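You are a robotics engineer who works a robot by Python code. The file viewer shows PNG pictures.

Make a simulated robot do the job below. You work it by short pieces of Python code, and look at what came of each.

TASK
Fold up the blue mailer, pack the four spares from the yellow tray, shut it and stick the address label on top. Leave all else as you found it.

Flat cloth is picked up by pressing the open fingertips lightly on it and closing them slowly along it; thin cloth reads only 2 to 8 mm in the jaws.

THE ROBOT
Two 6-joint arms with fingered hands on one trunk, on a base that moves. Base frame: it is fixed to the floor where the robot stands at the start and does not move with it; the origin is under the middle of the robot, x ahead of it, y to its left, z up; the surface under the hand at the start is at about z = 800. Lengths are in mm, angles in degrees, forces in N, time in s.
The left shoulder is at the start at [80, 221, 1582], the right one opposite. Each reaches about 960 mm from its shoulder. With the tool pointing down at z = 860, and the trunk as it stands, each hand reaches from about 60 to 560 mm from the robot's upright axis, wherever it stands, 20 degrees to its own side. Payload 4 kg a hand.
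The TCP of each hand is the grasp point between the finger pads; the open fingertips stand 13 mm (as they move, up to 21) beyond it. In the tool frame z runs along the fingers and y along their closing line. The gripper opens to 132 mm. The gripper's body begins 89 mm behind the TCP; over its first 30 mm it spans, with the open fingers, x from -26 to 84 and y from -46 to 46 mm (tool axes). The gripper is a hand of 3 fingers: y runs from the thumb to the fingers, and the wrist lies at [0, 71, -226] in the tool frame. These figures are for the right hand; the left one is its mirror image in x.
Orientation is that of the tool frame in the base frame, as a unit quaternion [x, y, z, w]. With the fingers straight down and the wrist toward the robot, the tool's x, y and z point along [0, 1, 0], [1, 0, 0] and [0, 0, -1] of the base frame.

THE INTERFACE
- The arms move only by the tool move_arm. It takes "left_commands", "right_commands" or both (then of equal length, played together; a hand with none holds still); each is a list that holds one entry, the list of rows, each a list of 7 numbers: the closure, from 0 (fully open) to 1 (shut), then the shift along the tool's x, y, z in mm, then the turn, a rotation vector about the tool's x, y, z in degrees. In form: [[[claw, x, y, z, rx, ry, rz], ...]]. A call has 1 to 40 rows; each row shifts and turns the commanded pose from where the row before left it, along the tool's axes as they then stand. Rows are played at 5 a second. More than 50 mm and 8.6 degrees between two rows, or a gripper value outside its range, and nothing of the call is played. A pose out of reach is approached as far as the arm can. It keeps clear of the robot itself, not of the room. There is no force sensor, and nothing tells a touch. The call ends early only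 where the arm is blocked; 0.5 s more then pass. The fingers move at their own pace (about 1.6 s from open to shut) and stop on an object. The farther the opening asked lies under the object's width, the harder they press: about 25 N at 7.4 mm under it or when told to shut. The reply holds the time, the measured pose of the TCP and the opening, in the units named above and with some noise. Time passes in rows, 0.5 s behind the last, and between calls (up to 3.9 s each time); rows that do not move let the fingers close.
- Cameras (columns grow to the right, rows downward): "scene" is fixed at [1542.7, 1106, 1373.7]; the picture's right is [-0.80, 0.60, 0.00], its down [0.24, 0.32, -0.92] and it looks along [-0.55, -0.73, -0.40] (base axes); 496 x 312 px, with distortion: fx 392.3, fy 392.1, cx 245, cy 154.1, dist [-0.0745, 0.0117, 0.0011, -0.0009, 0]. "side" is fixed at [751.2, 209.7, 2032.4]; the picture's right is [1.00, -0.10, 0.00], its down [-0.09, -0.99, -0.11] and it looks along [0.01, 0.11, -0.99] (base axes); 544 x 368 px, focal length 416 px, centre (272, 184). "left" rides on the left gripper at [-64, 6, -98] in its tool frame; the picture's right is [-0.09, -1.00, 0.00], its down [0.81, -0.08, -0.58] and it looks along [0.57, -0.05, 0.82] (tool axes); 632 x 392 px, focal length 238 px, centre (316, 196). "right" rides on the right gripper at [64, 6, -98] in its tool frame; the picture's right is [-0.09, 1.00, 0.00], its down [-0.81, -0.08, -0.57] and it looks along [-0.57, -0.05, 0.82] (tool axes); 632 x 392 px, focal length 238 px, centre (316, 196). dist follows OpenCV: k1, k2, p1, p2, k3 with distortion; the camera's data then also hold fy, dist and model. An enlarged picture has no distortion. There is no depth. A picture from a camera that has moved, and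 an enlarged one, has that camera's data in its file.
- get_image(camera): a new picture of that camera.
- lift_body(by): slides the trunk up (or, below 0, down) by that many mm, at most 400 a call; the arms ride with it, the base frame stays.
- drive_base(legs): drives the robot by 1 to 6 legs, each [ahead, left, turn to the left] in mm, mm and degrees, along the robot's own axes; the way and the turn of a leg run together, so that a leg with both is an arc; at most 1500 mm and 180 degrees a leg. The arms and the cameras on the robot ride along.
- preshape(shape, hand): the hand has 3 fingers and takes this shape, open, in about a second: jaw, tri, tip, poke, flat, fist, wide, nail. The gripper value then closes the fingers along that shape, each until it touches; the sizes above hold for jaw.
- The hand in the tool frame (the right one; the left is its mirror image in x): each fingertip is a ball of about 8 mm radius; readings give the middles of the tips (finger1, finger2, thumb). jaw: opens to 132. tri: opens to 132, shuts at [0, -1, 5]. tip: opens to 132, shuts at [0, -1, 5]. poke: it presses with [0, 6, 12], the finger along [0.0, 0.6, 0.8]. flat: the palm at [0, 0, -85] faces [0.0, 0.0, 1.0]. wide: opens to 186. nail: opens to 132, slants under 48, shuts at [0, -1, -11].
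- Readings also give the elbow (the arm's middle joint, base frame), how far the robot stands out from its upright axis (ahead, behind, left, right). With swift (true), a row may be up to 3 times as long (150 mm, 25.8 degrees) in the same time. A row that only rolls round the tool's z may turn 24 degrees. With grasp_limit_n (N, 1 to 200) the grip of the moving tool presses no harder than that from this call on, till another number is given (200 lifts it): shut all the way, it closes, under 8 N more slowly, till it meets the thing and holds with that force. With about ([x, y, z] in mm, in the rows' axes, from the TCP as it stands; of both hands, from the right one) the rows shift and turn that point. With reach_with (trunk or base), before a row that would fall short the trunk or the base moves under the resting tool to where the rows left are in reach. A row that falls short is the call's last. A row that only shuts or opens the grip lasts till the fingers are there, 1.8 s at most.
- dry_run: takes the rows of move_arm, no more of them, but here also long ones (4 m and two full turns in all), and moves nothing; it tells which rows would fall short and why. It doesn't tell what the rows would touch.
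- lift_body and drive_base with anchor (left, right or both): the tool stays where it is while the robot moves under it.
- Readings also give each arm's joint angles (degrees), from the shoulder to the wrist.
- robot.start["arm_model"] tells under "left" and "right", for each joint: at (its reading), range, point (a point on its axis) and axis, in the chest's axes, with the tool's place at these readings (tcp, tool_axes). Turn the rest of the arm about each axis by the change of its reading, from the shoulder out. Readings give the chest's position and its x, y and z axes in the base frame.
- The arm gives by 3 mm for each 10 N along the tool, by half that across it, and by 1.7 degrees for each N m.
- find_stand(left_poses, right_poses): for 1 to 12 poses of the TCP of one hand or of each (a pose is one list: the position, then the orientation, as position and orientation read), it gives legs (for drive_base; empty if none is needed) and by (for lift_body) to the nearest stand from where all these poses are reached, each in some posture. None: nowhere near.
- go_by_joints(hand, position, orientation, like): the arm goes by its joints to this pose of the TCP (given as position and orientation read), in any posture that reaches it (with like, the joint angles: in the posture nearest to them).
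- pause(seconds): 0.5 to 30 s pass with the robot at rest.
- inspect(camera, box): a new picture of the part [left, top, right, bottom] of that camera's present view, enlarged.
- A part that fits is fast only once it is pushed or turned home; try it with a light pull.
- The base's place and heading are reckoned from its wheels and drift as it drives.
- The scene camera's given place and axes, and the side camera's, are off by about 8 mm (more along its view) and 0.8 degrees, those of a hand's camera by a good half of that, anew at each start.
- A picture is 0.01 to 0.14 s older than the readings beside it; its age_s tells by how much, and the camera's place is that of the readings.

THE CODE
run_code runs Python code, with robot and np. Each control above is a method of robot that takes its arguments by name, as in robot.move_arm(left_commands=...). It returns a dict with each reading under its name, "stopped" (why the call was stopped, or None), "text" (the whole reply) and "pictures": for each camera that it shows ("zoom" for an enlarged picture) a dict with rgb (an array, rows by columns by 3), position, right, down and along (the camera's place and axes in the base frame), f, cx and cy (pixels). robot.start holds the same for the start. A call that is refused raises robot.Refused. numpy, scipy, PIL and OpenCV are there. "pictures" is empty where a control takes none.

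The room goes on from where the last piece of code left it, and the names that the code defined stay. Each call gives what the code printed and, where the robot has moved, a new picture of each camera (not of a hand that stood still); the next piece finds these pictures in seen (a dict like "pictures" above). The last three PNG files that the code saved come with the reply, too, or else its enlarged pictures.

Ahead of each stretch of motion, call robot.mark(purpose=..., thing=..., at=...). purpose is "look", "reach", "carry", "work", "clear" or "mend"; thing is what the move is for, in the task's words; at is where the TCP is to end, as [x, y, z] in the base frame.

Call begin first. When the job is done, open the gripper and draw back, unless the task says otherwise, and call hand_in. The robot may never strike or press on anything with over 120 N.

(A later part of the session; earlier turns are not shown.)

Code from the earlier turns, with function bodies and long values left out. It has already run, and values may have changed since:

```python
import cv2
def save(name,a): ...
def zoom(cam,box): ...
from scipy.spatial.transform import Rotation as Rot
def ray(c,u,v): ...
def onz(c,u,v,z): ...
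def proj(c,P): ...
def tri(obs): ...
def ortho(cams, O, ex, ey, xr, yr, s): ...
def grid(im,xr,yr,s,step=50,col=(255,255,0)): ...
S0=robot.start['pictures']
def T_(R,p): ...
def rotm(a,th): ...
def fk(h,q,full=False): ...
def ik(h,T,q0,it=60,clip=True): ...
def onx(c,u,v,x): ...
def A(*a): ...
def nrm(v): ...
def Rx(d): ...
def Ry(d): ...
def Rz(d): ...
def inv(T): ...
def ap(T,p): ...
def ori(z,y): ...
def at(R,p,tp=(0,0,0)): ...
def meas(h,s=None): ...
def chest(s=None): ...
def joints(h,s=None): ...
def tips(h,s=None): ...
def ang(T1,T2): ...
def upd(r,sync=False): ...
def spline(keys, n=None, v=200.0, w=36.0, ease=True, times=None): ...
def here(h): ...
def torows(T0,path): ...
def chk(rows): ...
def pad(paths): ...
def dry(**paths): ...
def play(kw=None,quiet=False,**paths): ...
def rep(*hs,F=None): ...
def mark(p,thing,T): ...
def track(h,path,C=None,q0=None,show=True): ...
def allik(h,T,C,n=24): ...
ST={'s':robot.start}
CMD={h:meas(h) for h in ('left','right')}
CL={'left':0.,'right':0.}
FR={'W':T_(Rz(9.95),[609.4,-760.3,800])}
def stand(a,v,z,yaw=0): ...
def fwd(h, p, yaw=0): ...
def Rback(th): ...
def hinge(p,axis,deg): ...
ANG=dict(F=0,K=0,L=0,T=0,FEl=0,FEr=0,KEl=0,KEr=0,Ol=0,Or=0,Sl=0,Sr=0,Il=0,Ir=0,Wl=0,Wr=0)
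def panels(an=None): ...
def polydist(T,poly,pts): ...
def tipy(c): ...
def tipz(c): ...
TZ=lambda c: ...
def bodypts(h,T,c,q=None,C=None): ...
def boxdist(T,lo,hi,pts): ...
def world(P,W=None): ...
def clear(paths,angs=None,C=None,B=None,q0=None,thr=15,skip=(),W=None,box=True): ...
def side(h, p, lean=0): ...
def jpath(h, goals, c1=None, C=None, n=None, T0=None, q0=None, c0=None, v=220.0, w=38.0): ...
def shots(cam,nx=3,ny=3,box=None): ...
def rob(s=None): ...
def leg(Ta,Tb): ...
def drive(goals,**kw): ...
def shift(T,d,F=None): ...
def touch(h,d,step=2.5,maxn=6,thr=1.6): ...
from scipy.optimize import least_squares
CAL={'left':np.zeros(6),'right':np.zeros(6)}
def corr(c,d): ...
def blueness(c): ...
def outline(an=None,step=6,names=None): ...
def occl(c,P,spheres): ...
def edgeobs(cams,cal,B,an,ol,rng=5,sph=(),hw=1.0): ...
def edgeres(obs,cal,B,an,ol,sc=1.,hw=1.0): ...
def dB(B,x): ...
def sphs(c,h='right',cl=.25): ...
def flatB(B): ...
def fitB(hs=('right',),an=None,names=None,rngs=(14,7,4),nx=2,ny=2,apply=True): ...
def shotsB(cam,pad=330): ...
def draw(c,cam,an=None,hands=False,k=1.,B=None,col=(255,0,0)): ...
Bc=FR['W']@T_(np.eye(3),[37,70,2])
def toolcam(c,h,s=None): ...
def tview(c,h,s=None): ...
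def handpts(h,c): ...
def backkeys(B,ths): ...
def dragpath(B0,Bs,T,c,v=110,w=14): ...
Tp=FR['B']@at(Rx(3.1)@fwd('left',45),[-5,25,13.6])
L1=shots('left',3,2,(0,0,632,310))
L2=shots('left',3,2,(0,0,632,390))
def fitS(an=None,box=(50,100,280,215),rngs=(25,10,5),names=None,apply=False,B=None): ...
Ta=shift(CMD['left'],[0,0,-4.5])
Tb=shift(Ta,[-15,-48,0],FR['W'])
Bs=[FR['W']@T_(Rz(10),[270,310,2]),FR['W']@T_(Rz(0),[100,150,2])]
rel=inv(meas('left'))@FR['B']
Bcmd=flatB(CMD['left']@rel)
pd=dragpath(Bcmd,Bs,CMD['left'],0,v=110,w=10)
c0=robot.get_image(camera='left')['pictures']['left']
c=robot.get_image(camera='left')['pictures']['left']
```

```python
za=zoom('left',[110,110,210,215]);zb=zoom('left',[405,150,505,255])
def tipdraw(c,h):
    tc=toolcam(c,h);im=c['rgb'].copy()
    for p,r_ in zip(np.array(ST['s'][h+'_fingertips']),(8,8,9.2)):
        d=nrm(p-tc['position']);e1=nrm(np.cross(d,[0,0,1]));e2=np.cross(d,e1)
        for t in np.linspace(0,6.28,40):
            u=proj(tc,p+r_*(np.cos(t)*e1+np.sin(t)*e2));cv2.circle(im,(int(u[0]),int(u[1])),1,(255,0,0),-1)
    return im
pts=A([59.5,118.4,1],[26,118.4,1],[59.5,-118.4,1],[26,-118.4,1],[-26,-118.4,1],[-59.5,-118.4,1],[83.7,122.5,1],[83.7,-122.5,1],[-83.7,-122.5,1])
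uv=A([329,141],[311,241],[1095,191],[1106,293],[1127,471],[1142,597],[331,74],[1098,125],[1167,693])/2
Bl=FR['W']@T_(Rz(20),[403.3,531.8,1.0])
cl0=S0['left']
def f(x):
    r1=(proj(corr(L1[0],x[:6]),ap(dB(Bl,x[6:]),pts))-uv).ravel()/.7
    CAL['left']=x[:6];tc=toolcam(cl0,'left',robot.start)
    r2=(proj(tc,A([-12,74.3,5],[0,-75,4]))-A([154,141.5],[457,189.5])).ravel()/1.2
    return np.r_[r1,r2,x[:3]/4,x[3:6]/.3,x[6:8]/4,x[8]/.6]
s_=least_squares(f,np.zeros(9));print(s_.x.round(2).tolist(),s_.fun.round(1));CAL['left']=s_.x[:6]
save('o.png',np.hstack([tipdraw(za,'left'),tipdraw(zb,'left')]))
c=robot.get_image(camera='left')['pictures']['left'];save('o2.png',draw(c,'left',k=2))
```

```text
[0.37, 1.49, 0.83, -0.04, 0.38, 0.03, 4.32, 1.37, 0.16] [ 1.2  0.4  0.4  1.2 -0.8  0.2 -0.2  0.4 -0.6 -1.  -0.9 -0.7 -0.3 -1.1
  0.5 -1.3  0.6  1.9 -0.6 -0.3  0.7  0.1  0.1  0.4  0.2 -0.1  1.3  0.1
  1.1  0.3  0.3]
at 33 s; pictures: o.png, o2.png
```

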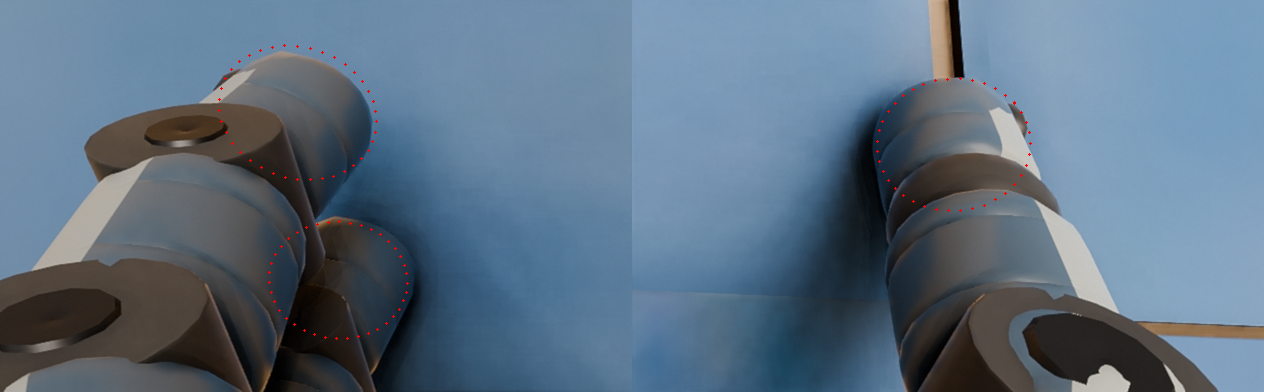

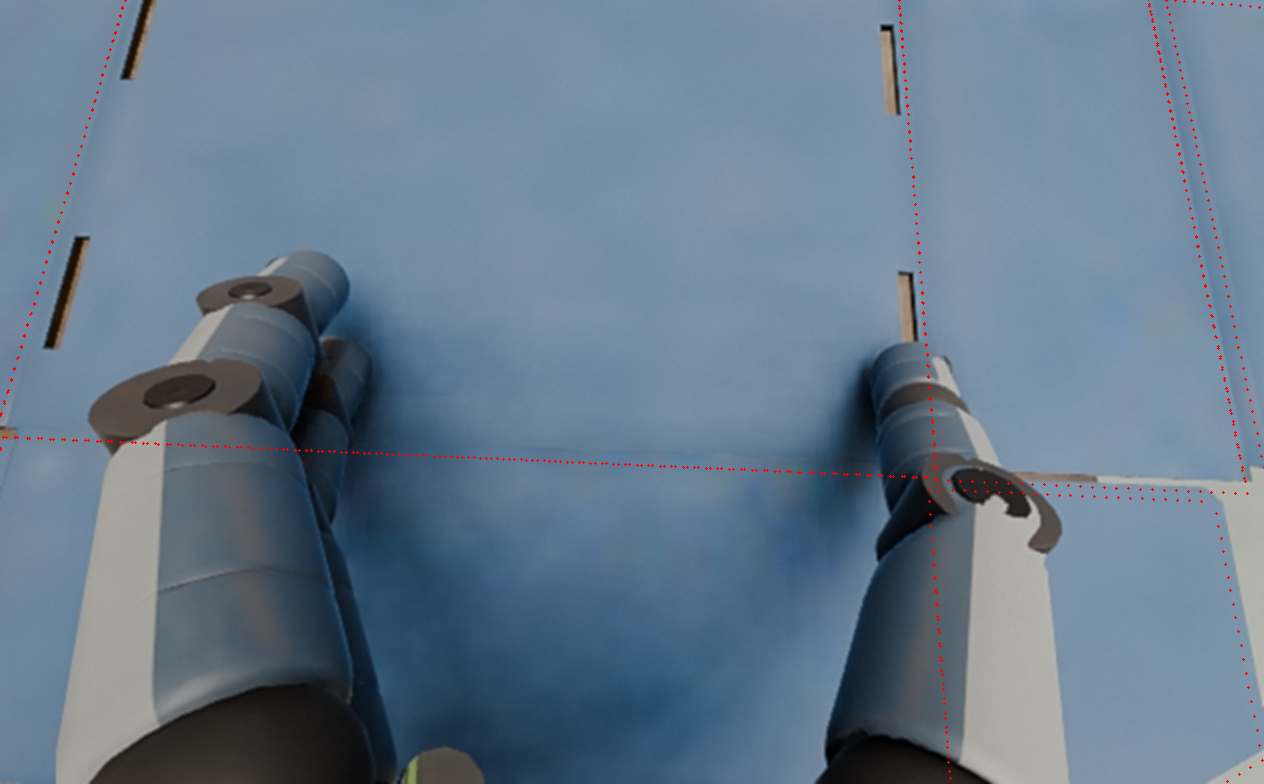

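```python
lib6=r'''
def fitP(obs,free=(),pose=True,z=False,apply=True):
    # obs: (picture, camera name, (u,v), panel, (flat u, flat v[, w]))
    a0=np.array([ANG[k] for k in free],float);B0=FR['B'].copy()
    def mk(x):
        B=dB(B0,x[:3]) if pose else B0.copy()
        if z: B=shift(B,[0,0,x[3]])
        return B,dict(zip(free,x[4:]))
    def f(x):
        B,an=mk(x);pan=panels(an);r=[]
        for c,cam,uv,k,p in obs:
            o,d=ray(corr(c,CAL[cam]),*uv);P=ap(B@pan[k][0],np.r_[p,0.][:3]);r.append(np.cross(P-o,d))
        return np.r_[np.ravel(r),x[:4]*.05,(x[4:]-a0)*.005]
    s=least_squares(f,np.r_[0,0,0,0,a0]);B,an=mk(s.x)
    print('fitP d',s.x[:4].round(1),{k:round(float(v),1) for k,v in an.items()},'res',np.linalg.norm(s.fun[:3*len(obs)].reshape(-1,3),axis=1).round(1))
    if apply: FR['B']=B;ANG.update(an)
    Bw=inv(FR['W'])@B;print('box in W',Bw[:3,3],'yaw %.1f'%np.degrees(np.arctan2(Bw[1,0],Bw[0,0])))
def pic(cam): return robot.get_image(camera=cam)['pictures'][cam]
def look(cams=('left','right'),k=1.8,an=None,name='v'):
    out={}
    for cam in cams:
        c=pic(cam);out[cam]=c;save(name+'_'+cam+'.png',draw(c,cam,an,k=k))
    return out
'''
exec(lib6)
FR['B'][2,3]=801.2
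fitP([(c,'left',A(*uv)/2,'B',p) for uv,p in [((128,78),(26,118.4,1)),((83,237),(-26,118.4,1)),((51,348),(-59.5,118.4,1)),((886,26),(59.5,-118.4,1)),((892,114),(26,-118.4,1)),((905,273),(-26,-118.4,1))]],z=True)
B=FR['B'];rep()
Th=B@at(Rx(-.4)@fwd('left',90),[0,25,13.5])
print(ap(inv(B)@Th,A([-12,74,5],[12,74,5],[0,-75,4])))
pl=spline([here('left'),(shift(CMD['left'],[5,5,20],B),0),(shift(Th,[0,0,14]),0),(shift(Th,[0,0,3]),0)],v=150,w=30)
def frontkey(th,yaw=30,v=-55,r=66,c=.9):
    p=np.interp(th,[0,110],[4,25]);R=fwd('right',p,yaw);t=np.radians(th);n=A(np.sin(t),0,np.cos(t))
    P,N=handpts('right',c);P=P[['tip' in k for k in N]];d=(P[:,:3]@R.T)@n+P[:,3];i=np.argmax(d)
    cpt=A(-82-r*np.cos(t),v,r*np.sin(t))-n*1.0
    return (B@T_(R,cpt-n*d[i]-(np.eye(3)-np.outer(n,n))@R@A(12,tipy(c),4.5)),c)
K=[frontkey(t) for t in (-8,0,15,30,45,60,75,90,105)]
pre=shift(K[0][0],[-38,-22,-3],B)
pr=jpath('right',[shift(pre,[-15,-60,70],B),(pre,A(-20,-40,120,100,-40,0))],.9)
print(len(pl),len(pr),chk(torows(CMD['right'],pr)))
qe=clear(dict(left=pl,right=pr),thr=25)
clear(dict(left=[pl[-1]],right=K),[dict(F=max(0,t)) for t in (-8,0,15,30,45,60,75,90,105)],q0=qe,thr=25)
dry(left=pl,right=pr+spline([pr[-1]]+K,n=14));
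```

```text
fitP d [ 2.6 -1.5  0.2 -0.4] {} res [0.7 0.5 0.1 0.1 0.6 0.5]
box in W [113.2 150.6   0.8] yaw -3.2
left tcp [-60.9 -39.3  15.8] err [3.2 2.9 6. ] ang 1.0 gap 131.1 q [-40. -14. 120.  12. -52. 105.] 
   tips [[-47.2, 33.6, 25.7], [-64.2, 36.0, 9.1], [-59.8, -113.1, 9.1]]
right tcp [ -30.  -296.5  124.3] err [-0.8 -0.2  0.2] ang 0.2 gap 131.4 q [  36.   10.  111.   83. -112.  118.] 
   tips [[-36.6, -357.3, 80.0], [-59.3, -349.2, 80.0], [-10.3, -234.1, 161.3]]
t 32.6 chest z 1292.6
[[ 12.  99.   8.]
 [-12.  99.   8.]
 [ -0. -50.  10.]]
11 19 (np.float64(26.681370064183664), np.float64(7.289777483281487))
left n 19 max err 0.0 qmin [ -40.  -13.   98.   13. -101.  104.] qmax [-15.  16. 122.  40. -54. 116.] end [ -15.   15.   98.   40. -100.  115.] maxstep 7
right n 19 max err 0.0 qmin [   3.  -43.  101.   79. -113.  -26.] qmax [ 47.   9. 116.  97. -71. 114.] end [  3. -39. 101.  97. -71. -26.] maxstep 11
  near: l fing-B 8@10; l tip-B 2@10; l fing-F 13@0; l tip-F 13@0; l fing-FEr 20@0; l tip-FEr 20@0; l fing-Ol 23@10; l tip-Ol 19@10; l fing-Or 13@0; l tip-Or 9@0; l fing-table 10@10; l tip-table 4@10; r fing-F 16@16; r tip-F 15@16; r fing-FEr 7@10; r tip-FEr 3@10; r fing-Ir 7@6; r tip-Ir 5@6
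left n 9 max err 0.0 qmin [ -15.   15.   98.   40. -100.  115.] qmax [ -15.   15.   98.   40. -100.  115.] end [ -15.   15.   98.   40. -100.  115.] maxstep 0
right n 9 max err 0.0 qmin [ -9. -38. 100.  67. -68. -24.] qmax [ -6. -28. 125. 100. -59.  32.] end [ -6. -28. 125.  67. -68.  32.] maxstep 9
  near: l fing-B 8@0; l tip-B 2@0; l fing-Ol 23@0; l tip-Ol 19@0; l fing-table 10@0; l tip-table 4@0; r fing-F -4@1; r tip-F -0@4; r fing-FEr 10@1
DRY: right hand would fall short: row 9, 10, 11, 12, 13, 14, 15, 16, 17, 18, 19 (row 9: the arm would meet the robot's body; short by 18.0 mm and 5.0 degrees; another posture of the arm reaches the last pose; with reach_with the robot looks for a place from which the rows are in reach)
left fingertips at the last pose, as now bent (base frame): [[699.0, -484.0, 811.0], [675.0, -487.0, 811.0], [704.0, -634.0, 813.0]]
right fingertips at the last pose, as now bent (base frame): [[668.0, -698.0, 866.0], [660.0, -704.0, 845.0], [574.0, -582.0, 856.0]]
at 33 s; pictures: scene, side
```

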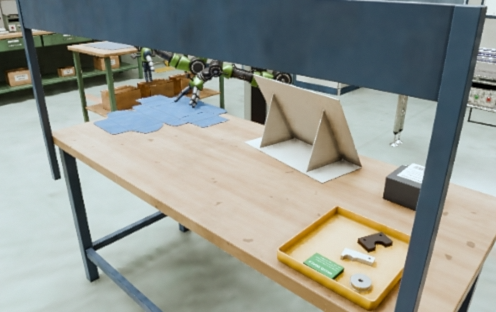

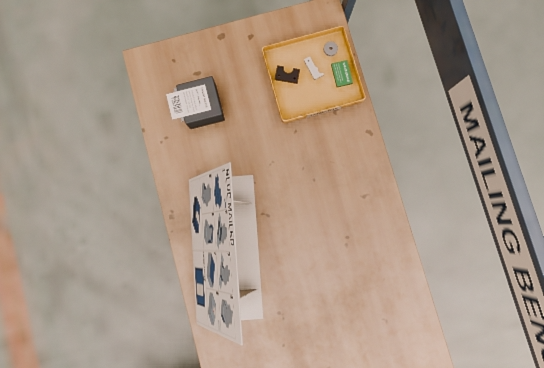

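```python
THS=(-8,0,15,30,45,60,75,90,105)
K=[frontkey(t,yaw=18,v=-45) for t in THS]
pre=shift(K[0][0],[-33,-8,-2],B)
via=B@at(fwd('right',30,25),[-170,-90,75])
pr=jpath('right',[(via,A(0,-20,130,70,-80,50)),(shift(pre,[-4,0,28],B),A(-20,-40,120,100,-40,0)),(pre,A(-20,-40,120,100,-40,0))],.9)
pl=spline([here('left'),(shift(CMD['left'],[5,5,20],B),0),(shift(Th,[0,0,14]),0),(shift(Th,[0,0,3]),0)],n=len(pr)-4)
qe=clear(dict(left=pl,right=pr),thr=25)
qs,_=track('right',pr);print(np.array([fk('right',q,True)[1][2] for q in qs[::2]]))
clear(dict(left=[pl[-1]],right=K),[dict(F=max(0,t)) for t in THS],q0=qe,thr=25)
dry(left=pl,right=pr+spline([pr[-1]]+K,n=14));
```

```text
jpath: goal short by 15.236366513062933
left n 27 max err 0.0 qmin [ -40.  -13.   98.   13. -101.  104.] qmax [-15.  15. 122.  40. -53. 116.] end [ -15.   15.   98.   40. -100.  115.] maxstep 3
right n 27 max err 0.9 qmin [ -51.  -43.  101.   64. -111.  -76.] qmax [ 35.   8. 139. 164. -21. 115.] end [-49. -39. 101. 164. -25. -73.] maxstep 11
  near: l fing-B 3@0; l tip-B -1@0; l fing-F 7@0; l tip-F 8@0; l fing-FEr 15@0; l tip-FEr 16@0; l fing-Ol 23@22; l tip-Ol 19@22; l fing-Or 8@0; l tip-Or 3@0; l fing-other 16@4; l fing-table 4@0; l tip-table 0@0; r fing-F 14@24; r tip-F 11@24; r fing-FEr -1@5; r tip-FEr -5@5; r fing-Ir 13@3; r tip-Ir 8@3; r fing-Or 23@4; r tip-Or 19@4; r fing-Sr 22@4; r tip-Sr 17@4
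right n 27 max err 0.9 qmin [ -51.  -43.  101.   64. -111.  -76.] qmax [ 35.   8. 139. 164. -21. 115.] end [-49. -39. 101. 164. -25. -73.] maxstep 11
[[ 149.4 -273.9 -366.4]
 [  78.9 -224.5 -377. ]
 [ -18.6 -187.2 -363.2]
 [ -97.2 -182.8 -332.5]
 [-140.6 -199.3 -307.9]
 [-153.3 -222.  -299.5]
 [-152.1 -246.6 -299.6]
 [-147.3 -274.6 -299.8]
 [-136.3 -308.4 -300.2]
 [-117.8 -342.8 -301. ]
 [ -95.9 -370.2 -302.2]
 [ -73.8 -389.1 -304.2]
 [ -62.  -394.4 -306.9]
 [ -58.6 -377.8 -317. ]]
left n 9 max err 0.0 qmin [ -15.   15.   98.   40. -100.  115.] qmax [ -15.   15.   98.   40. -100.  115.] end [ -15.   15.   98.   40. -100.  115.] maxstep 0
right n 9 max err 0.0 qmin [-39. -39. 100.  55. -44. -51.] qmax [-21. -31. 127. 139. -20.  47.] end [-21. -31. 127.  55. -44.  47.] maxstep 22
  near: l fing-B 8@0; l tip-B 2@0; l fing-Ol 23@0; l tip-Ol 19@0; l fing-table 10@0; l tip-table 4@0; r fing-F -3@1; r tip-F -0@6
DRY: right hand would fall short: row 6, 7, 8, 9, 10, 11, 12, 13, 14, 15, 16, 17, 18, 19, 20, 21, 22, 23, 24, 25, 26, 27, 28, 29, 30, 31, 32, 33, 34, 35, 36, 37, 38, 39, 40 (row 6: the arm would meet the robot's body; short by 25.0 mm and 6.0 degrees; the last pose is in reach with the trunk moved by 50.0 mm; with reach_with the robot looks for a place from which the rows are in reach)
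left fingertips at the last pose, as now bent (base frame): [[699.0, -484.0, 811.0], [675.0, -487.0, 810.0], [704.0, -634.0, 813.0]]
right fingertips at the last pose, as now bent (base frame): [[656.0, -695.0, 866.0], [647.0, -699.0, 845.0], [588.0, -562.0, 856.0]]
at 33 s; pictures: scene, side
```

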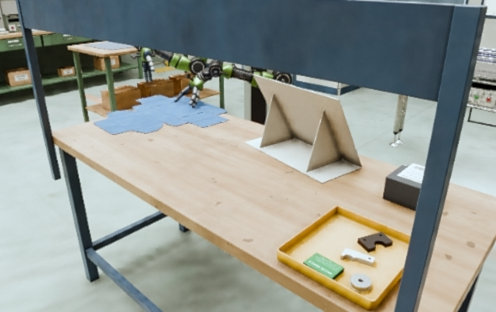

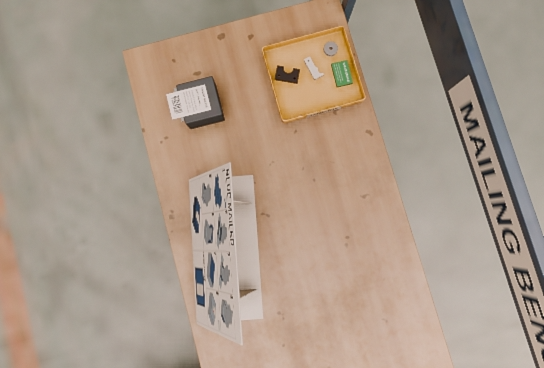

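```python
lib7=r'''
def contact(h,R,c,cpt,n,who=('f1tip','f2tip'),gap=1.0):
    # pose (box frame) with the named tips touching the plane through cpt; n points the way of the push
    P,N=handpts(h,c);P=P[[k in who for k in N]];n=nrm(n);d=(P[:,:3]@R.T)@n+P[:,3];i=np.argmax(d)
    m=R@P[:,:3].mean(0)
    return T_(R,A(*cpt)-n*(gap+d[i])-(m-n*(m@n)))
def elbow(h,path,q0=None,C=None):
    qs,_=track(h,path,C,q0,show=False);e=np.array([fk(h,q,True)[1][2] for q in qs]);m=e[:,0]<-20
    print(' ',h,'elbow min |y| when behind:',np.abs(e[m,1]).min().round() if m.any() else None)
'''
exec(lib7)
def frontkey(th,v=-88,r=67):
    p=np.interp(th,[0,110],[34,48]);c=np.interp(th,[20,100],[.55,.8]);R=Rz(np.interp(th,[0,110],[-48,-55]))@side('right',p)
    t=np.radians(th);return (B@contact('right',R,c,(-82-r*np.cos(t),v,r*np.sin(t)),(np.sin(t),0,np.cos(t))),c)
THS=(-7,0,15,30,45,60,75,90,105)
K=[frontkey(t) for t in THS]
pre=shift(K[0][0],[-38,-22,0],B)
sd_=A(0,-25,125,100,-60,90)
pr=jpath('right',[(shift(pre,[10,-50,85],B),sd_),(shift(pre,[-2,-4,30],B),sd_),(pre,sd_)],.55)
pl=spline([here('left'),(shift(CMD['left'],[5,5,20],B),0),(shift(Th,[0,0,14]),0),(shift(Th,[0,0,3]),0)],n=max(12,len(pr)-4))
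qe=clear(dict(left=pl,right=pr),thr=25);elbow('right',pr+K)
clear(dict(left=[pl[-1]],right=K),[dict(F=max(0,t)) for t in THS],q0=qe,thr=25)
dry(left=pl,right=pr+spline([pr[-1]]+K,n=14));
```

```text
left n 12 max err 0.0 qmin [ -40.  -13.   98.   13. -101.  104.] qmax [-15.  16. 122.  40. -54. 116.] end [ -15.   15.   98.   40. -100.  115.] maxstep 7
right n 12 max err 0.0 qmin [   8.  -46.  113.   83. -111.   68.] qmax [ 36.   8. 135. 109. -51. 117.] end [  8. -44. 121. 109. -51.  68.] maxstep 10
  near: l fing-B 8@11; l tip-B 2@11; l fing-F 13@0; l tip-F 13@0; l fing-FEr 20@0; l tip-FEr 20@0; l fing-Ol 23@11; l tip-Ol 19@11; l fing-Or 13@0; l tip-Or 9@0; l fing-table 10@11; l tip-table 4@11; r fing-F 12@10; r tip-F 8@10; r fing-FEr 13@10; r tip-FEr 9@10
  right elbow min |y| when behind: 100.0
left n 9 max err 0.0 qmin [ -15.   15.   98.   40. -100.  115.] qmax [ -15.   15.   98.   40. -100.  115.] end [ -15.   15.   98.   40. -100.  115.] maxstep 0
right n 9 max err 0.0 qmin [-10. -40. 119.  45. -39.  68.] qmax [ -3. -28. 135. 111. -28. 137.] end [-10. -28. 134.  45. -33. 137.] maxstep 12
  near: l fing-B 8@0; l tip-B 2@0; l fing-Ol 23@0; l tip-Ol 19@0; l fing-table 10@0; l tip-table 4@0; r fing-F -6@1; r tip-F -0@6; r fing-FEr -4@1; r tip-FEr 17@8; r tip-table 23@0
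DRY: right hand would fall short: row 6, 7, 8, 9, 10, 11, 12 (row 6: the arm would meet the robot's body; short by 32.0 mm and 7.0 degrees; another posture of the arm reaches the last pose; with reach_with the robot looks for a place from which the rows are in reach)
left fingertips at the last pose, as now bent (base frame): [[699.0, -484.0, 811.0], [675.0, -487.0, 811.0], [704.0, -634.0, 813.0]]
right fingertips at the last pose, as now bent (base frame): [[609.0, -719.0, 833.0], [593.0, -701.0, 833.0], [682.0, -637.0, 935.0]]
at 33 s; pictures: scene, side
```

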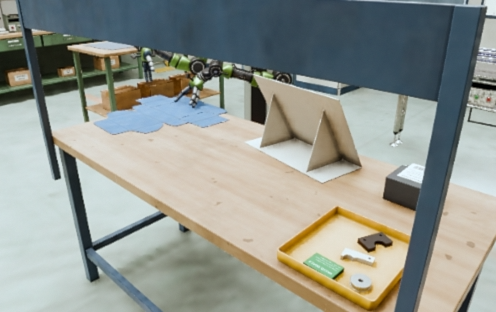

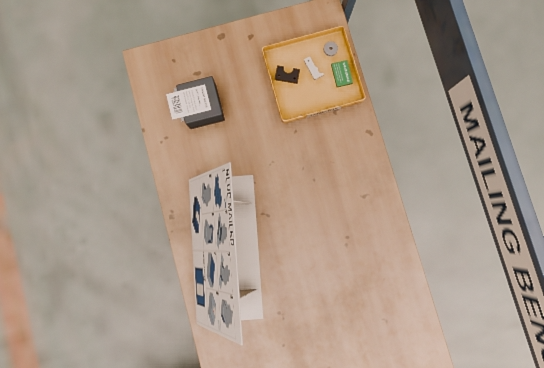

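```python
G=stand(-520,70,800);G[2,3]=0
D=G@inv(rob());Cn=D@chest()
T0l=D@shift(CMD['left'],[0,0,26]);T0r=D@CMD['right']
pr=jpath('right',[(shift(pre,[-2,-6,40],B),sd_),(pre,sd_)],.55,C=Cn,T0=T0r,q0=joints('right'))
pl=spline([(T0l,0),(shift(Th,[-10,0,20]),0),(shift(Th,[0,0,3]),0)],v=150,w=30)
qe=clear(dict(left=pl,right=pr),thr=25,C=Cn);elbow('right',pr+K,C=Cn)
clear(dict(left=[pl[-1]],right=K),[dict(F=max(0,t)) for t in THS],q0=qe,thr=25,C=Cn)
back=lambda p:[(inv(D)@T,c) for T,c in p]
dry(left=back(pl),right=back(pr+spline([pr[-1]]+K,n=14)));
```

```text
left n 14 max err 0.0 qmin [ -36.  -12.   75.   16. -104.   96.] qmax [ -3.  30. 123.  42. -59. 103.] end [  -4.   30.   75.   41. -101.  100.] maxstep 9
right n 14 max err 0.0 qmin [ -21.  -26.  112.   83. -110.   65.] qmax [ 34.   9. 120. 115. -19. 118.] end [-21. -25. 112. 115. -20.  65.] maxstep 10
  near: l fing-B 8@10; l tip-B 2@10; l fing-F 23@1; l tip-F 19@1; l fing-FEr 24@1; l tip-FEr 20@1; l fing-Ol 23@10; l tip-Ol 19@10; l fing-table 10@10; l tip-table 4@10; r fing-F 14@12; r tip-F 10@11; r fing-FEr 15@12; r tip-FEr 11@11
  right elbow min |y| when behind: 251.0
left n 9 max err 0.0 qmin [  -4.   30.   75.   41. -101.  100.] qmax [  -4.   30.   75.   41. -101.  100.] end [  -4.   30.   75.   41. -101.  100.] maxstep 0
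right n 9 max err 0.0 qmin [-24. -19. 108.  21. -31.  70.] qmax [-22.  -6. 120. 111. -14. 161.] end [-22.  -6. 117.  21. -31. 161.] maxstep 23
  near: l fing-B 8@0; l tip-B 2@0; l fing-Ol 23@0; l tip-Ol 19@0; l fing-table 10@0; l tip-table 4@0; r fing-F -6@1; r tip-F -0@6; r fing-FEr -4@1; r tip-FEr 17@8; r tip-table 23@0
DRY: every row is in reach
left fingertips at the last pose, as now bent (base frame): [[798.0, -378.0, 811.0], [774.0, -381.0, 811.0], [802.0, -528.0, 813.0]]
right fingertips at the last pose, as now bent (base frame): [[705.0, -612.0, 833.0], [689.0, -594.0, 834.0], [779.0, -530.0, 935.0]]
at 33 s; pictures: scene, side
```

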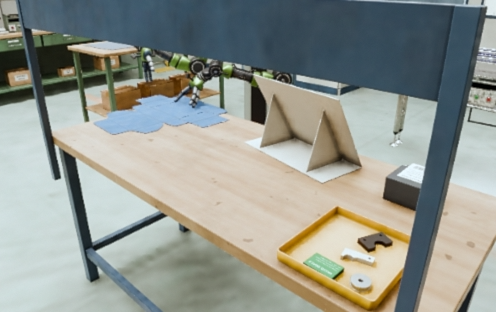

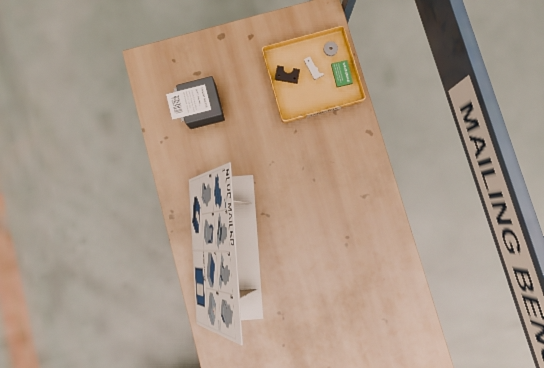

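```python
mark('clear','blue mailer',shift(CMD['left'],[0,0,26]))
play(left=spline([here('left'),(shift(CMD['left'],[2,2,30],B),0)],n=3),quiet=True)
G=stand(-520,105,800);G[2,3]=0
mark('reach','blue mailer',G@inv(rob())@CMD['left'])
upd(drive([G]),True)
cams=fitB(('left','right'),rngs=(16,8,4));B=FR['B']
look();rep()
```

```text
legs [[-113.8, -58.1, 0.4]]
robot in W [-524.6  103. ] [79.6, -741.6, 9.7]
fitB {'left': 66, 'right': 163} [-2.82, -4.15, -0.43] res 0.85
box in W [110.2 146.6   0.8] yaw -3.7
left tcp [-172.   -98.    40.1] err [0. 0. 0.] ang 0.0 gap 130.2 q [-40. -12. 123.  12. -57. 106.] 
   tips [[-158.8, -24.9, 49.5], [-176.1, -22.7, 33.2], [-170.4, -171.8, 33.7]]
right tcp [-135.7 -354.3  122.9] err [0. 0. 0.] ang 0.0 gap 131.4 q [  36.   10.  111.   83. -112.  118.] 
   tips [[-141.6, -415.2, 78.6], [-164.4, -407.5, 78.6], [-116.8, -291.7, 159.9]]
t 36.0 chest z 1292.1
at 36 s; pictures: scene, right, left, side, v_left.png, v_right.png
```

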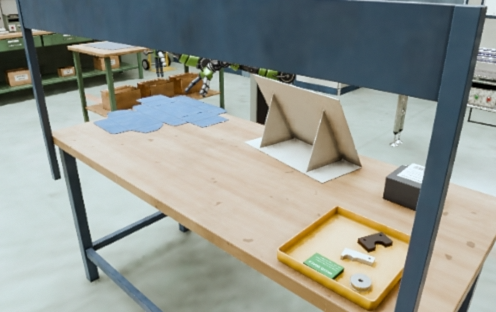

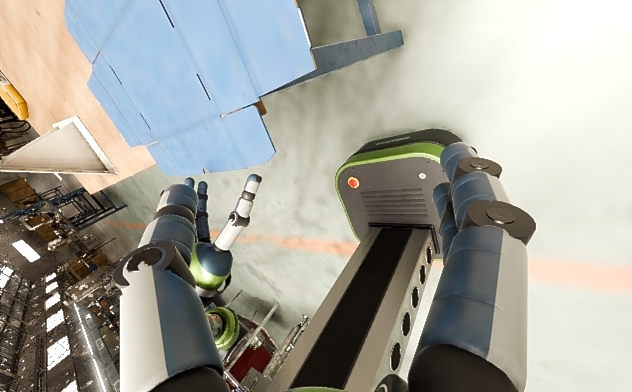

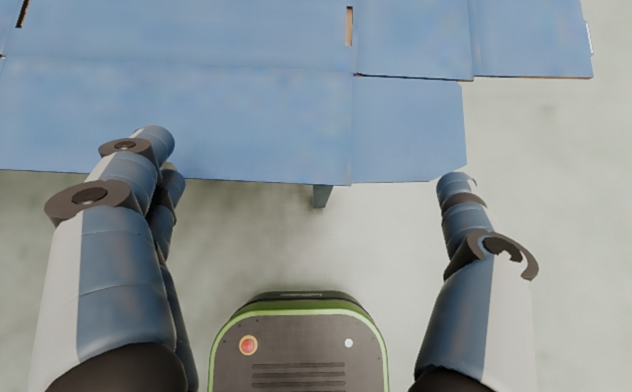

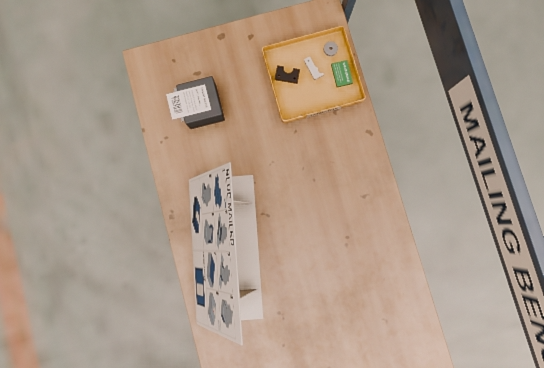

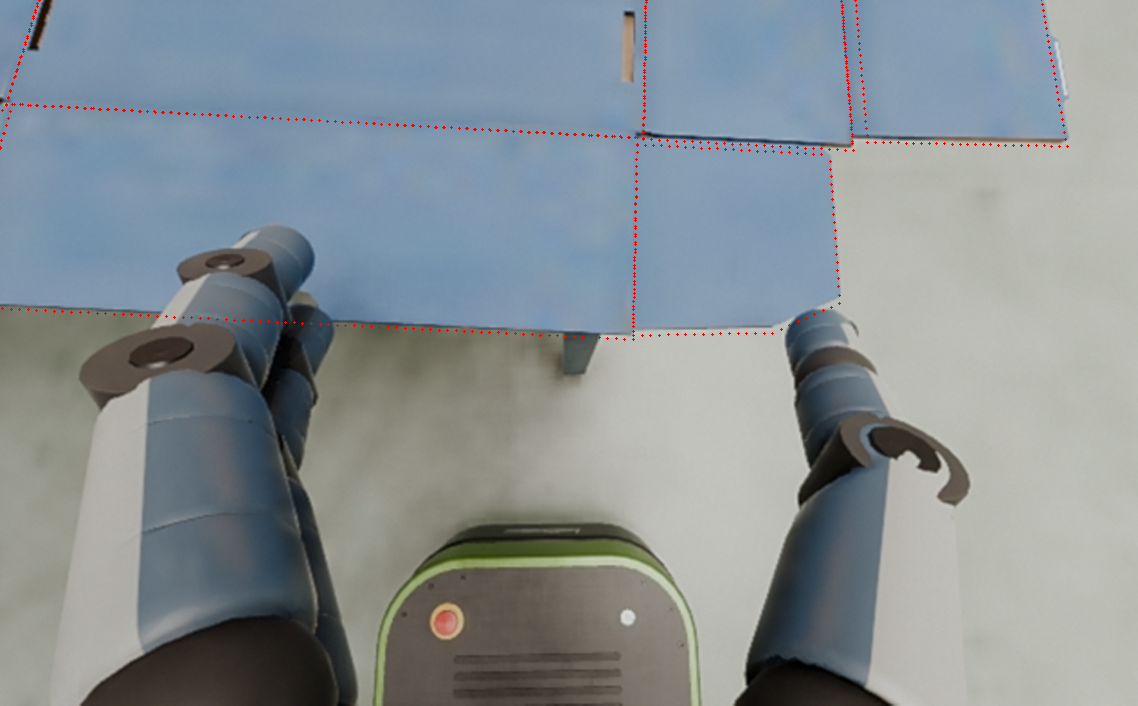

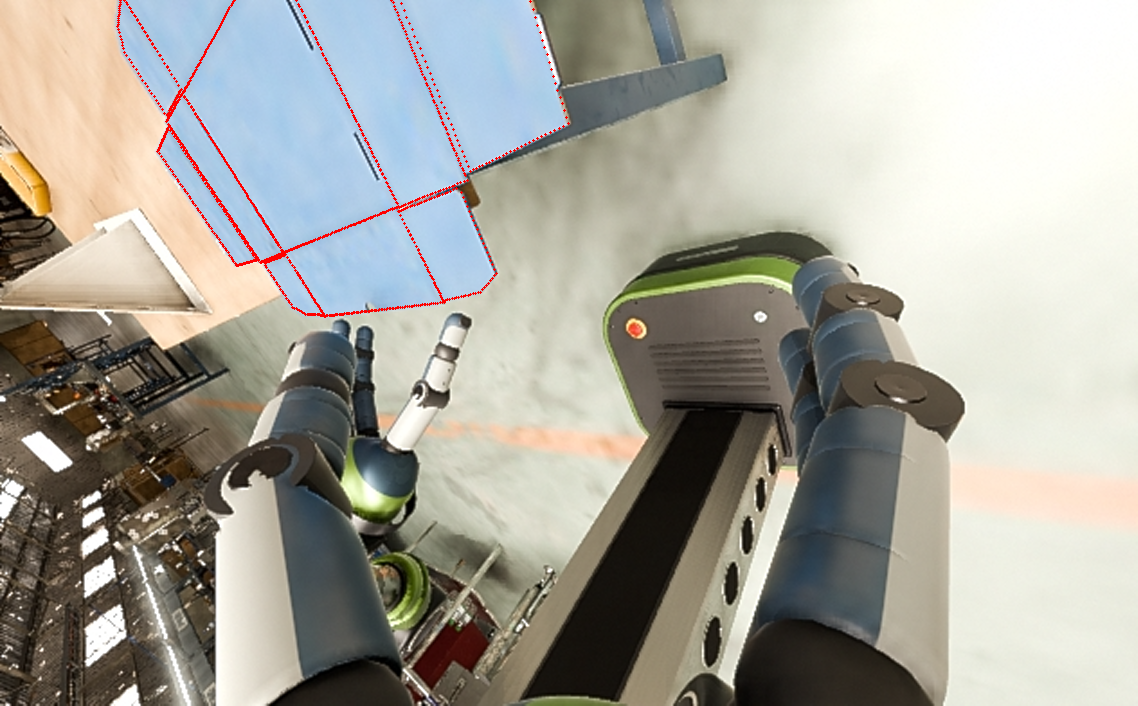

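```python
def frontkey(th,v=-85):
    p=np.interp(th,[0,110],[30,45]);c=np.interp(th,[20,100],[.55,.8]);R=Rz(-48)@side('right',p);r=np.interp(th,[0,60],[70,66])
    t=np.radians(th);return (B@contact('right',R,c,(-82-r*np.cos(t),v,r*np.sin(t)),(np.sin(t),0,np.cos(t))),c)
THS=(-9,0,15,30,45,60,75,90,105)
K=[frontkey(t) for t in THS]
pre=shift(K[0][0],[-36,-22,0],B)
Th=B@at(Rx(-.2)@fwd('left',90),[0,25,13.8])
pr=jpath('right',[(shift(pre,[-2,-10,45],B),sd_),(pre,sd_)],.55)
pl=spline([here('left'),(shift(Th,[-30,-15,28],B),0),(shift(Th,[0,0,4]),0)],n=len(pr))+spline([(shift(Th,[0,0,4]),0),(shift(Th,[0,0,-5]),0)],n=3)
qe=clear(dict(left=pl,right=pr),thr=20);elbow('right',pr+K)
clear(dict(left=[pl[-1]],right=K),[dict(F=max(0,t)) for t in THS],q0=qe,thr=20)
mark('reach','blue mailer front wall',pre)
play(left=pl,right=pr)
v=look()
```

```text
left n 15 max err 0.0 qmin [ -38.  -11.   73.   15. -102.  102.] qmax [ -8.  31. 123.  41. -60. 108.] end [ -8.  31.  73.  41. -98. 102.] maxstep 8
right n 15 max err 0.0 qmin [ -12.  -29.  111.   83. -109.   60.] qmax [ 35.   9. 119. 121. -31. 117.] end [-12. -27. 111. 121. -31.  60.] maxstep 11
  near: l fing-B 1@14; l tip-B -5@14; l fing-Ol 20@14; l tip-Ol 17@14; l fing-table 3@14; l tip-table -3@14; r fing-F 13@10; r tip-F 9@10; r fing-FEr 12@7; r tip-FEr 9@7
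  right elbow min |y| when behind: 222.0
left n 9 max err 0.0 qmin [ -8.  31.  73.  41. -98. 102.] qmax [ -8.  31.  73.  41. -98. 102.] end [ -8.  31.  73.  41. -98. 102.] maxstep 0
right n 9 max err 0.0 qmin [-15. -21. 107.  50. -36.  61.] qmax [-12.  -8. 120. 120. -24. 133.] end [-12.  -8. 117.  50. -36. 133.] maxstep 14
  near: l fing-B 1@0; l tip-B -5@0; l fing-Ol 20@0; l tip-Ol 17@0; l fing-table 3@0; l tip-table -3@0; r fing-F -3@1; r tip-F -0@8; r fing-FEr 1@1
left tcp [-0.4 25.8 14.5] err [-0.4  0.8  5.7] ang 0.5 gap 131.5 q [ -8.  31.  74.  40. -98. 103.] 
   tips [[12.1, 99.4, 9.9], [-11.8, 100.5, 10.4], [-0.2, -49.8, 10.6]]
right tcp [-177.4  -94.8   13.9] err [-3.1  2.2  0.4] ang 0.4 gap 59.3 q [-12. -28. 111. 122. -31.  59.] 
   tips [[-179.6, -113.0, -20.7], [-196.3, -95.5, -21.4], [-160.4, -79.3, 45.4]]
t 40.2 chest z 1290.9
at 40 s; pictures: scene, right, left, side, v_left.png, v_right.png
```

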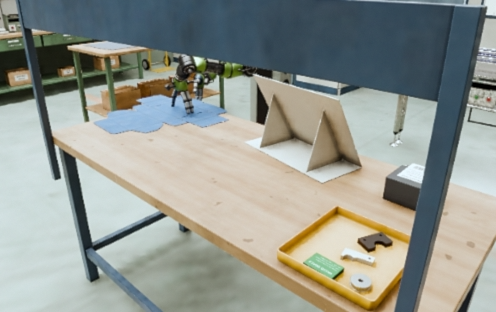

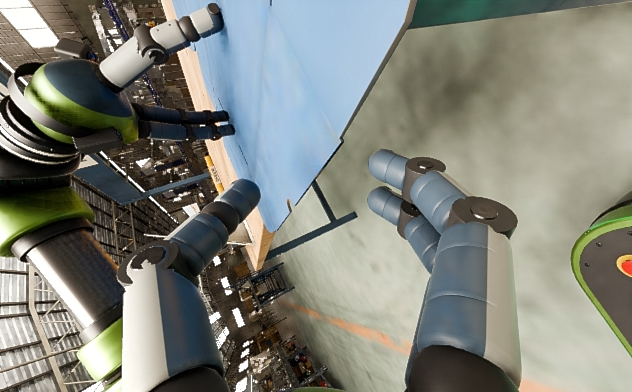

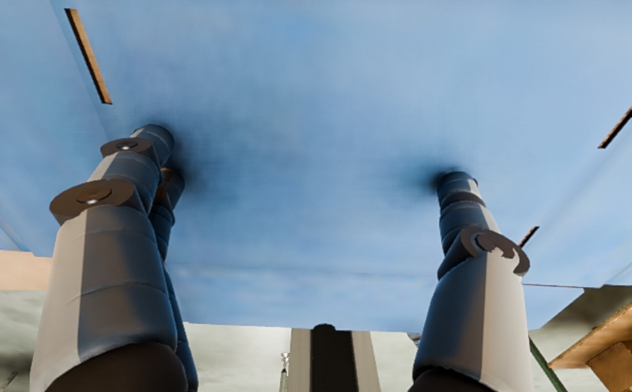

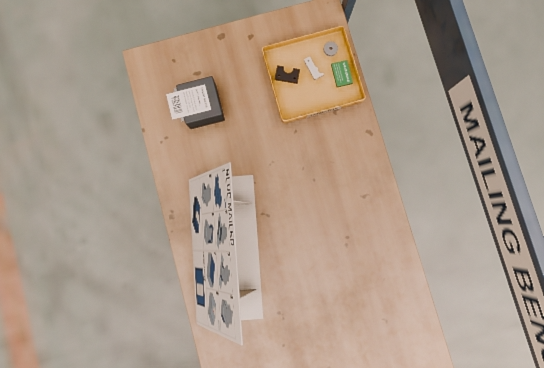

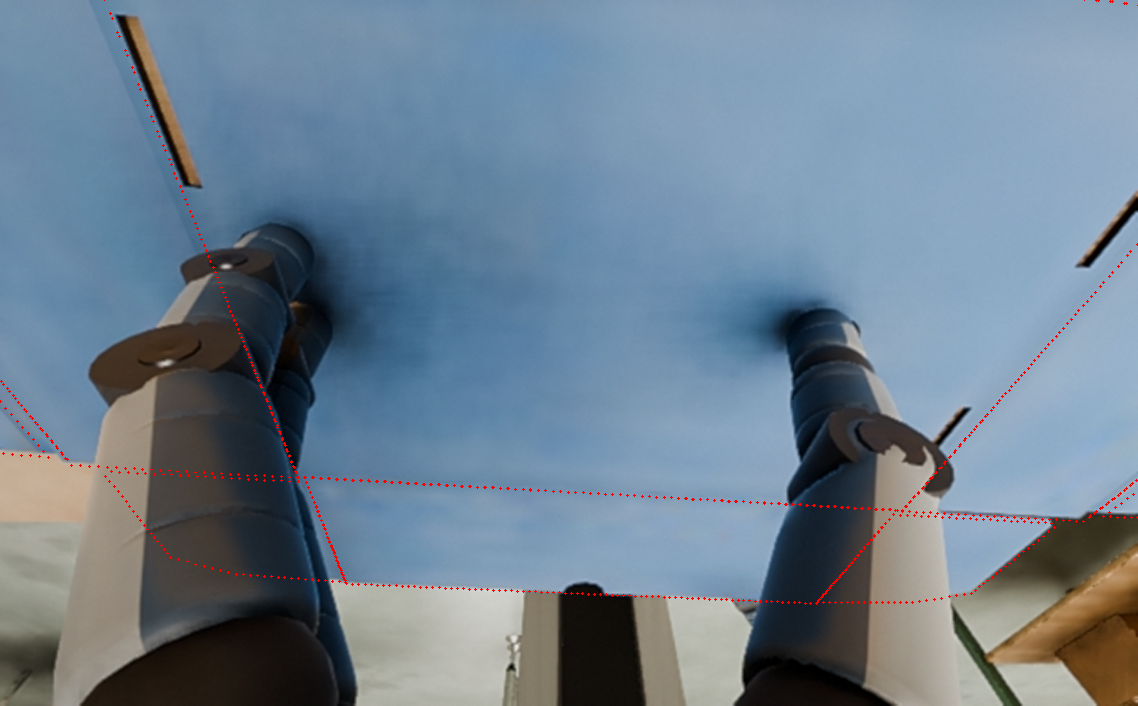

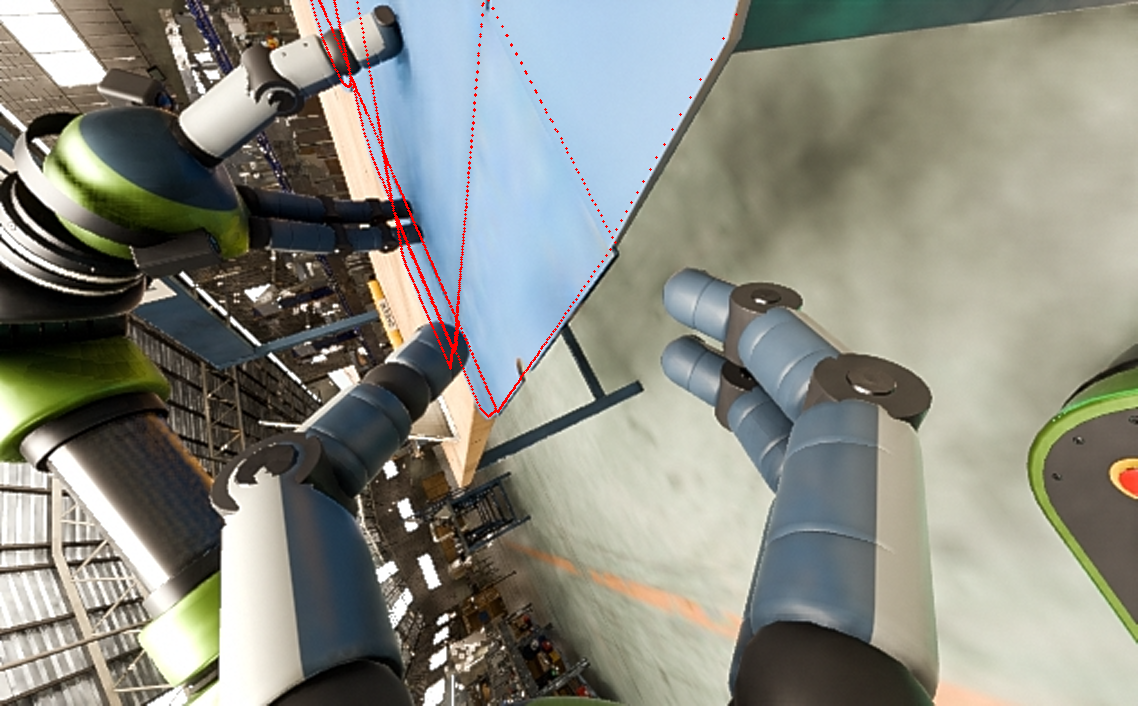

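```python
import re
def cmdpose(h):
    def tp(d):
        t=robot.dry_run(**{h+'_commands':[[[CL[h]]+list(d)+[0,0,0]]]})['text']
        return np.array(eval(re.search(h+r' fingertips at the last pose[^:]*: (\[\[.*?\]\])',t).group(1))).mean(0)
    px,mx,py,my=tp([1000,0,0]),tp([-1000,0,0]),tp([0,1000,0]),tp([0,-1000,0])
    if abs(np.linalg.norm(px-mx)-2000)>3: print('no exact pose',np.linalg.norm(px-mx));return None
    x=nrm(px-mx);y=nrm(py-my);R=Rot.from_matrix(np.array([x,y,np.cross(x,y)]).T).as_matrix()
    return T_(R,(px+mx+py+my)/4-R@np.array(ST['s'][h+'_fingertips']).mean(0))
for h in CMD:
    T=cmdpose(h)
    if T is not None: print(h,T[:3,3]-CMD[h][:3,3],ang(T,CMD[h]),'meas',meas(h)[:3,3]-T[:3,3],ang(T,meas(h)));CMD[h]=T
    elif h=='right': CMD[h]=meas(h)
mark('work','blue mailer front wall',K[-1][0])
p1=spline([here('right'),K[0]],v=110)+spline(K,v=70,w=30)
play(right=p1)
va=look(an=dict(F=105),k=1.3,name='a')
a=np.hstack([draw(va[h],h,dict(F=105)) for h in va])
ks=[frontkey(t) for t in (105,90,72)]
play(right=spline([(k[0],CL['right']) for k in ks],v=70))
v=look(an=dict(F=90));save('a.png',a)
```

```text
left [-0.7  1.3 -1.3] 0.06558534697391251 meas [ 0.3 -0.6  7. ] 0.4526036971080388
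right [0.6 1.6 0.3] 0.267245735722951 meas [-3.9  0.3  0.1] 0.28954711991837423
right tcp [-73.4 -76.5  86.6] err [-0.6  0.8  0.1] ang 0.4 gap 25.4 q [-12.  -8. 118.  50. -36. 134.] 
   tips [[-74.7, -92.7, 66.6], [-88.8, -74.5, 68.9], [-59.5, -63.6, 99.3]]
t 43.7 chest z 1291.7
right tcp [-109.3  -74.7   81.2] err [-1.1  1.   0.1] ang 0.5 gap 25.3 q [-13. -15. 121.  60. -29. 123.] 
   tips [[-107.5, -88.9, 63.2], [-125.0, -72.2, 61.6], [-96.1, -62.5, 95.2]]
t 45.5 chest z 1291.6
at 46 s; pictures: scene, right, side, v_left.png, v_right.png, a.png
```

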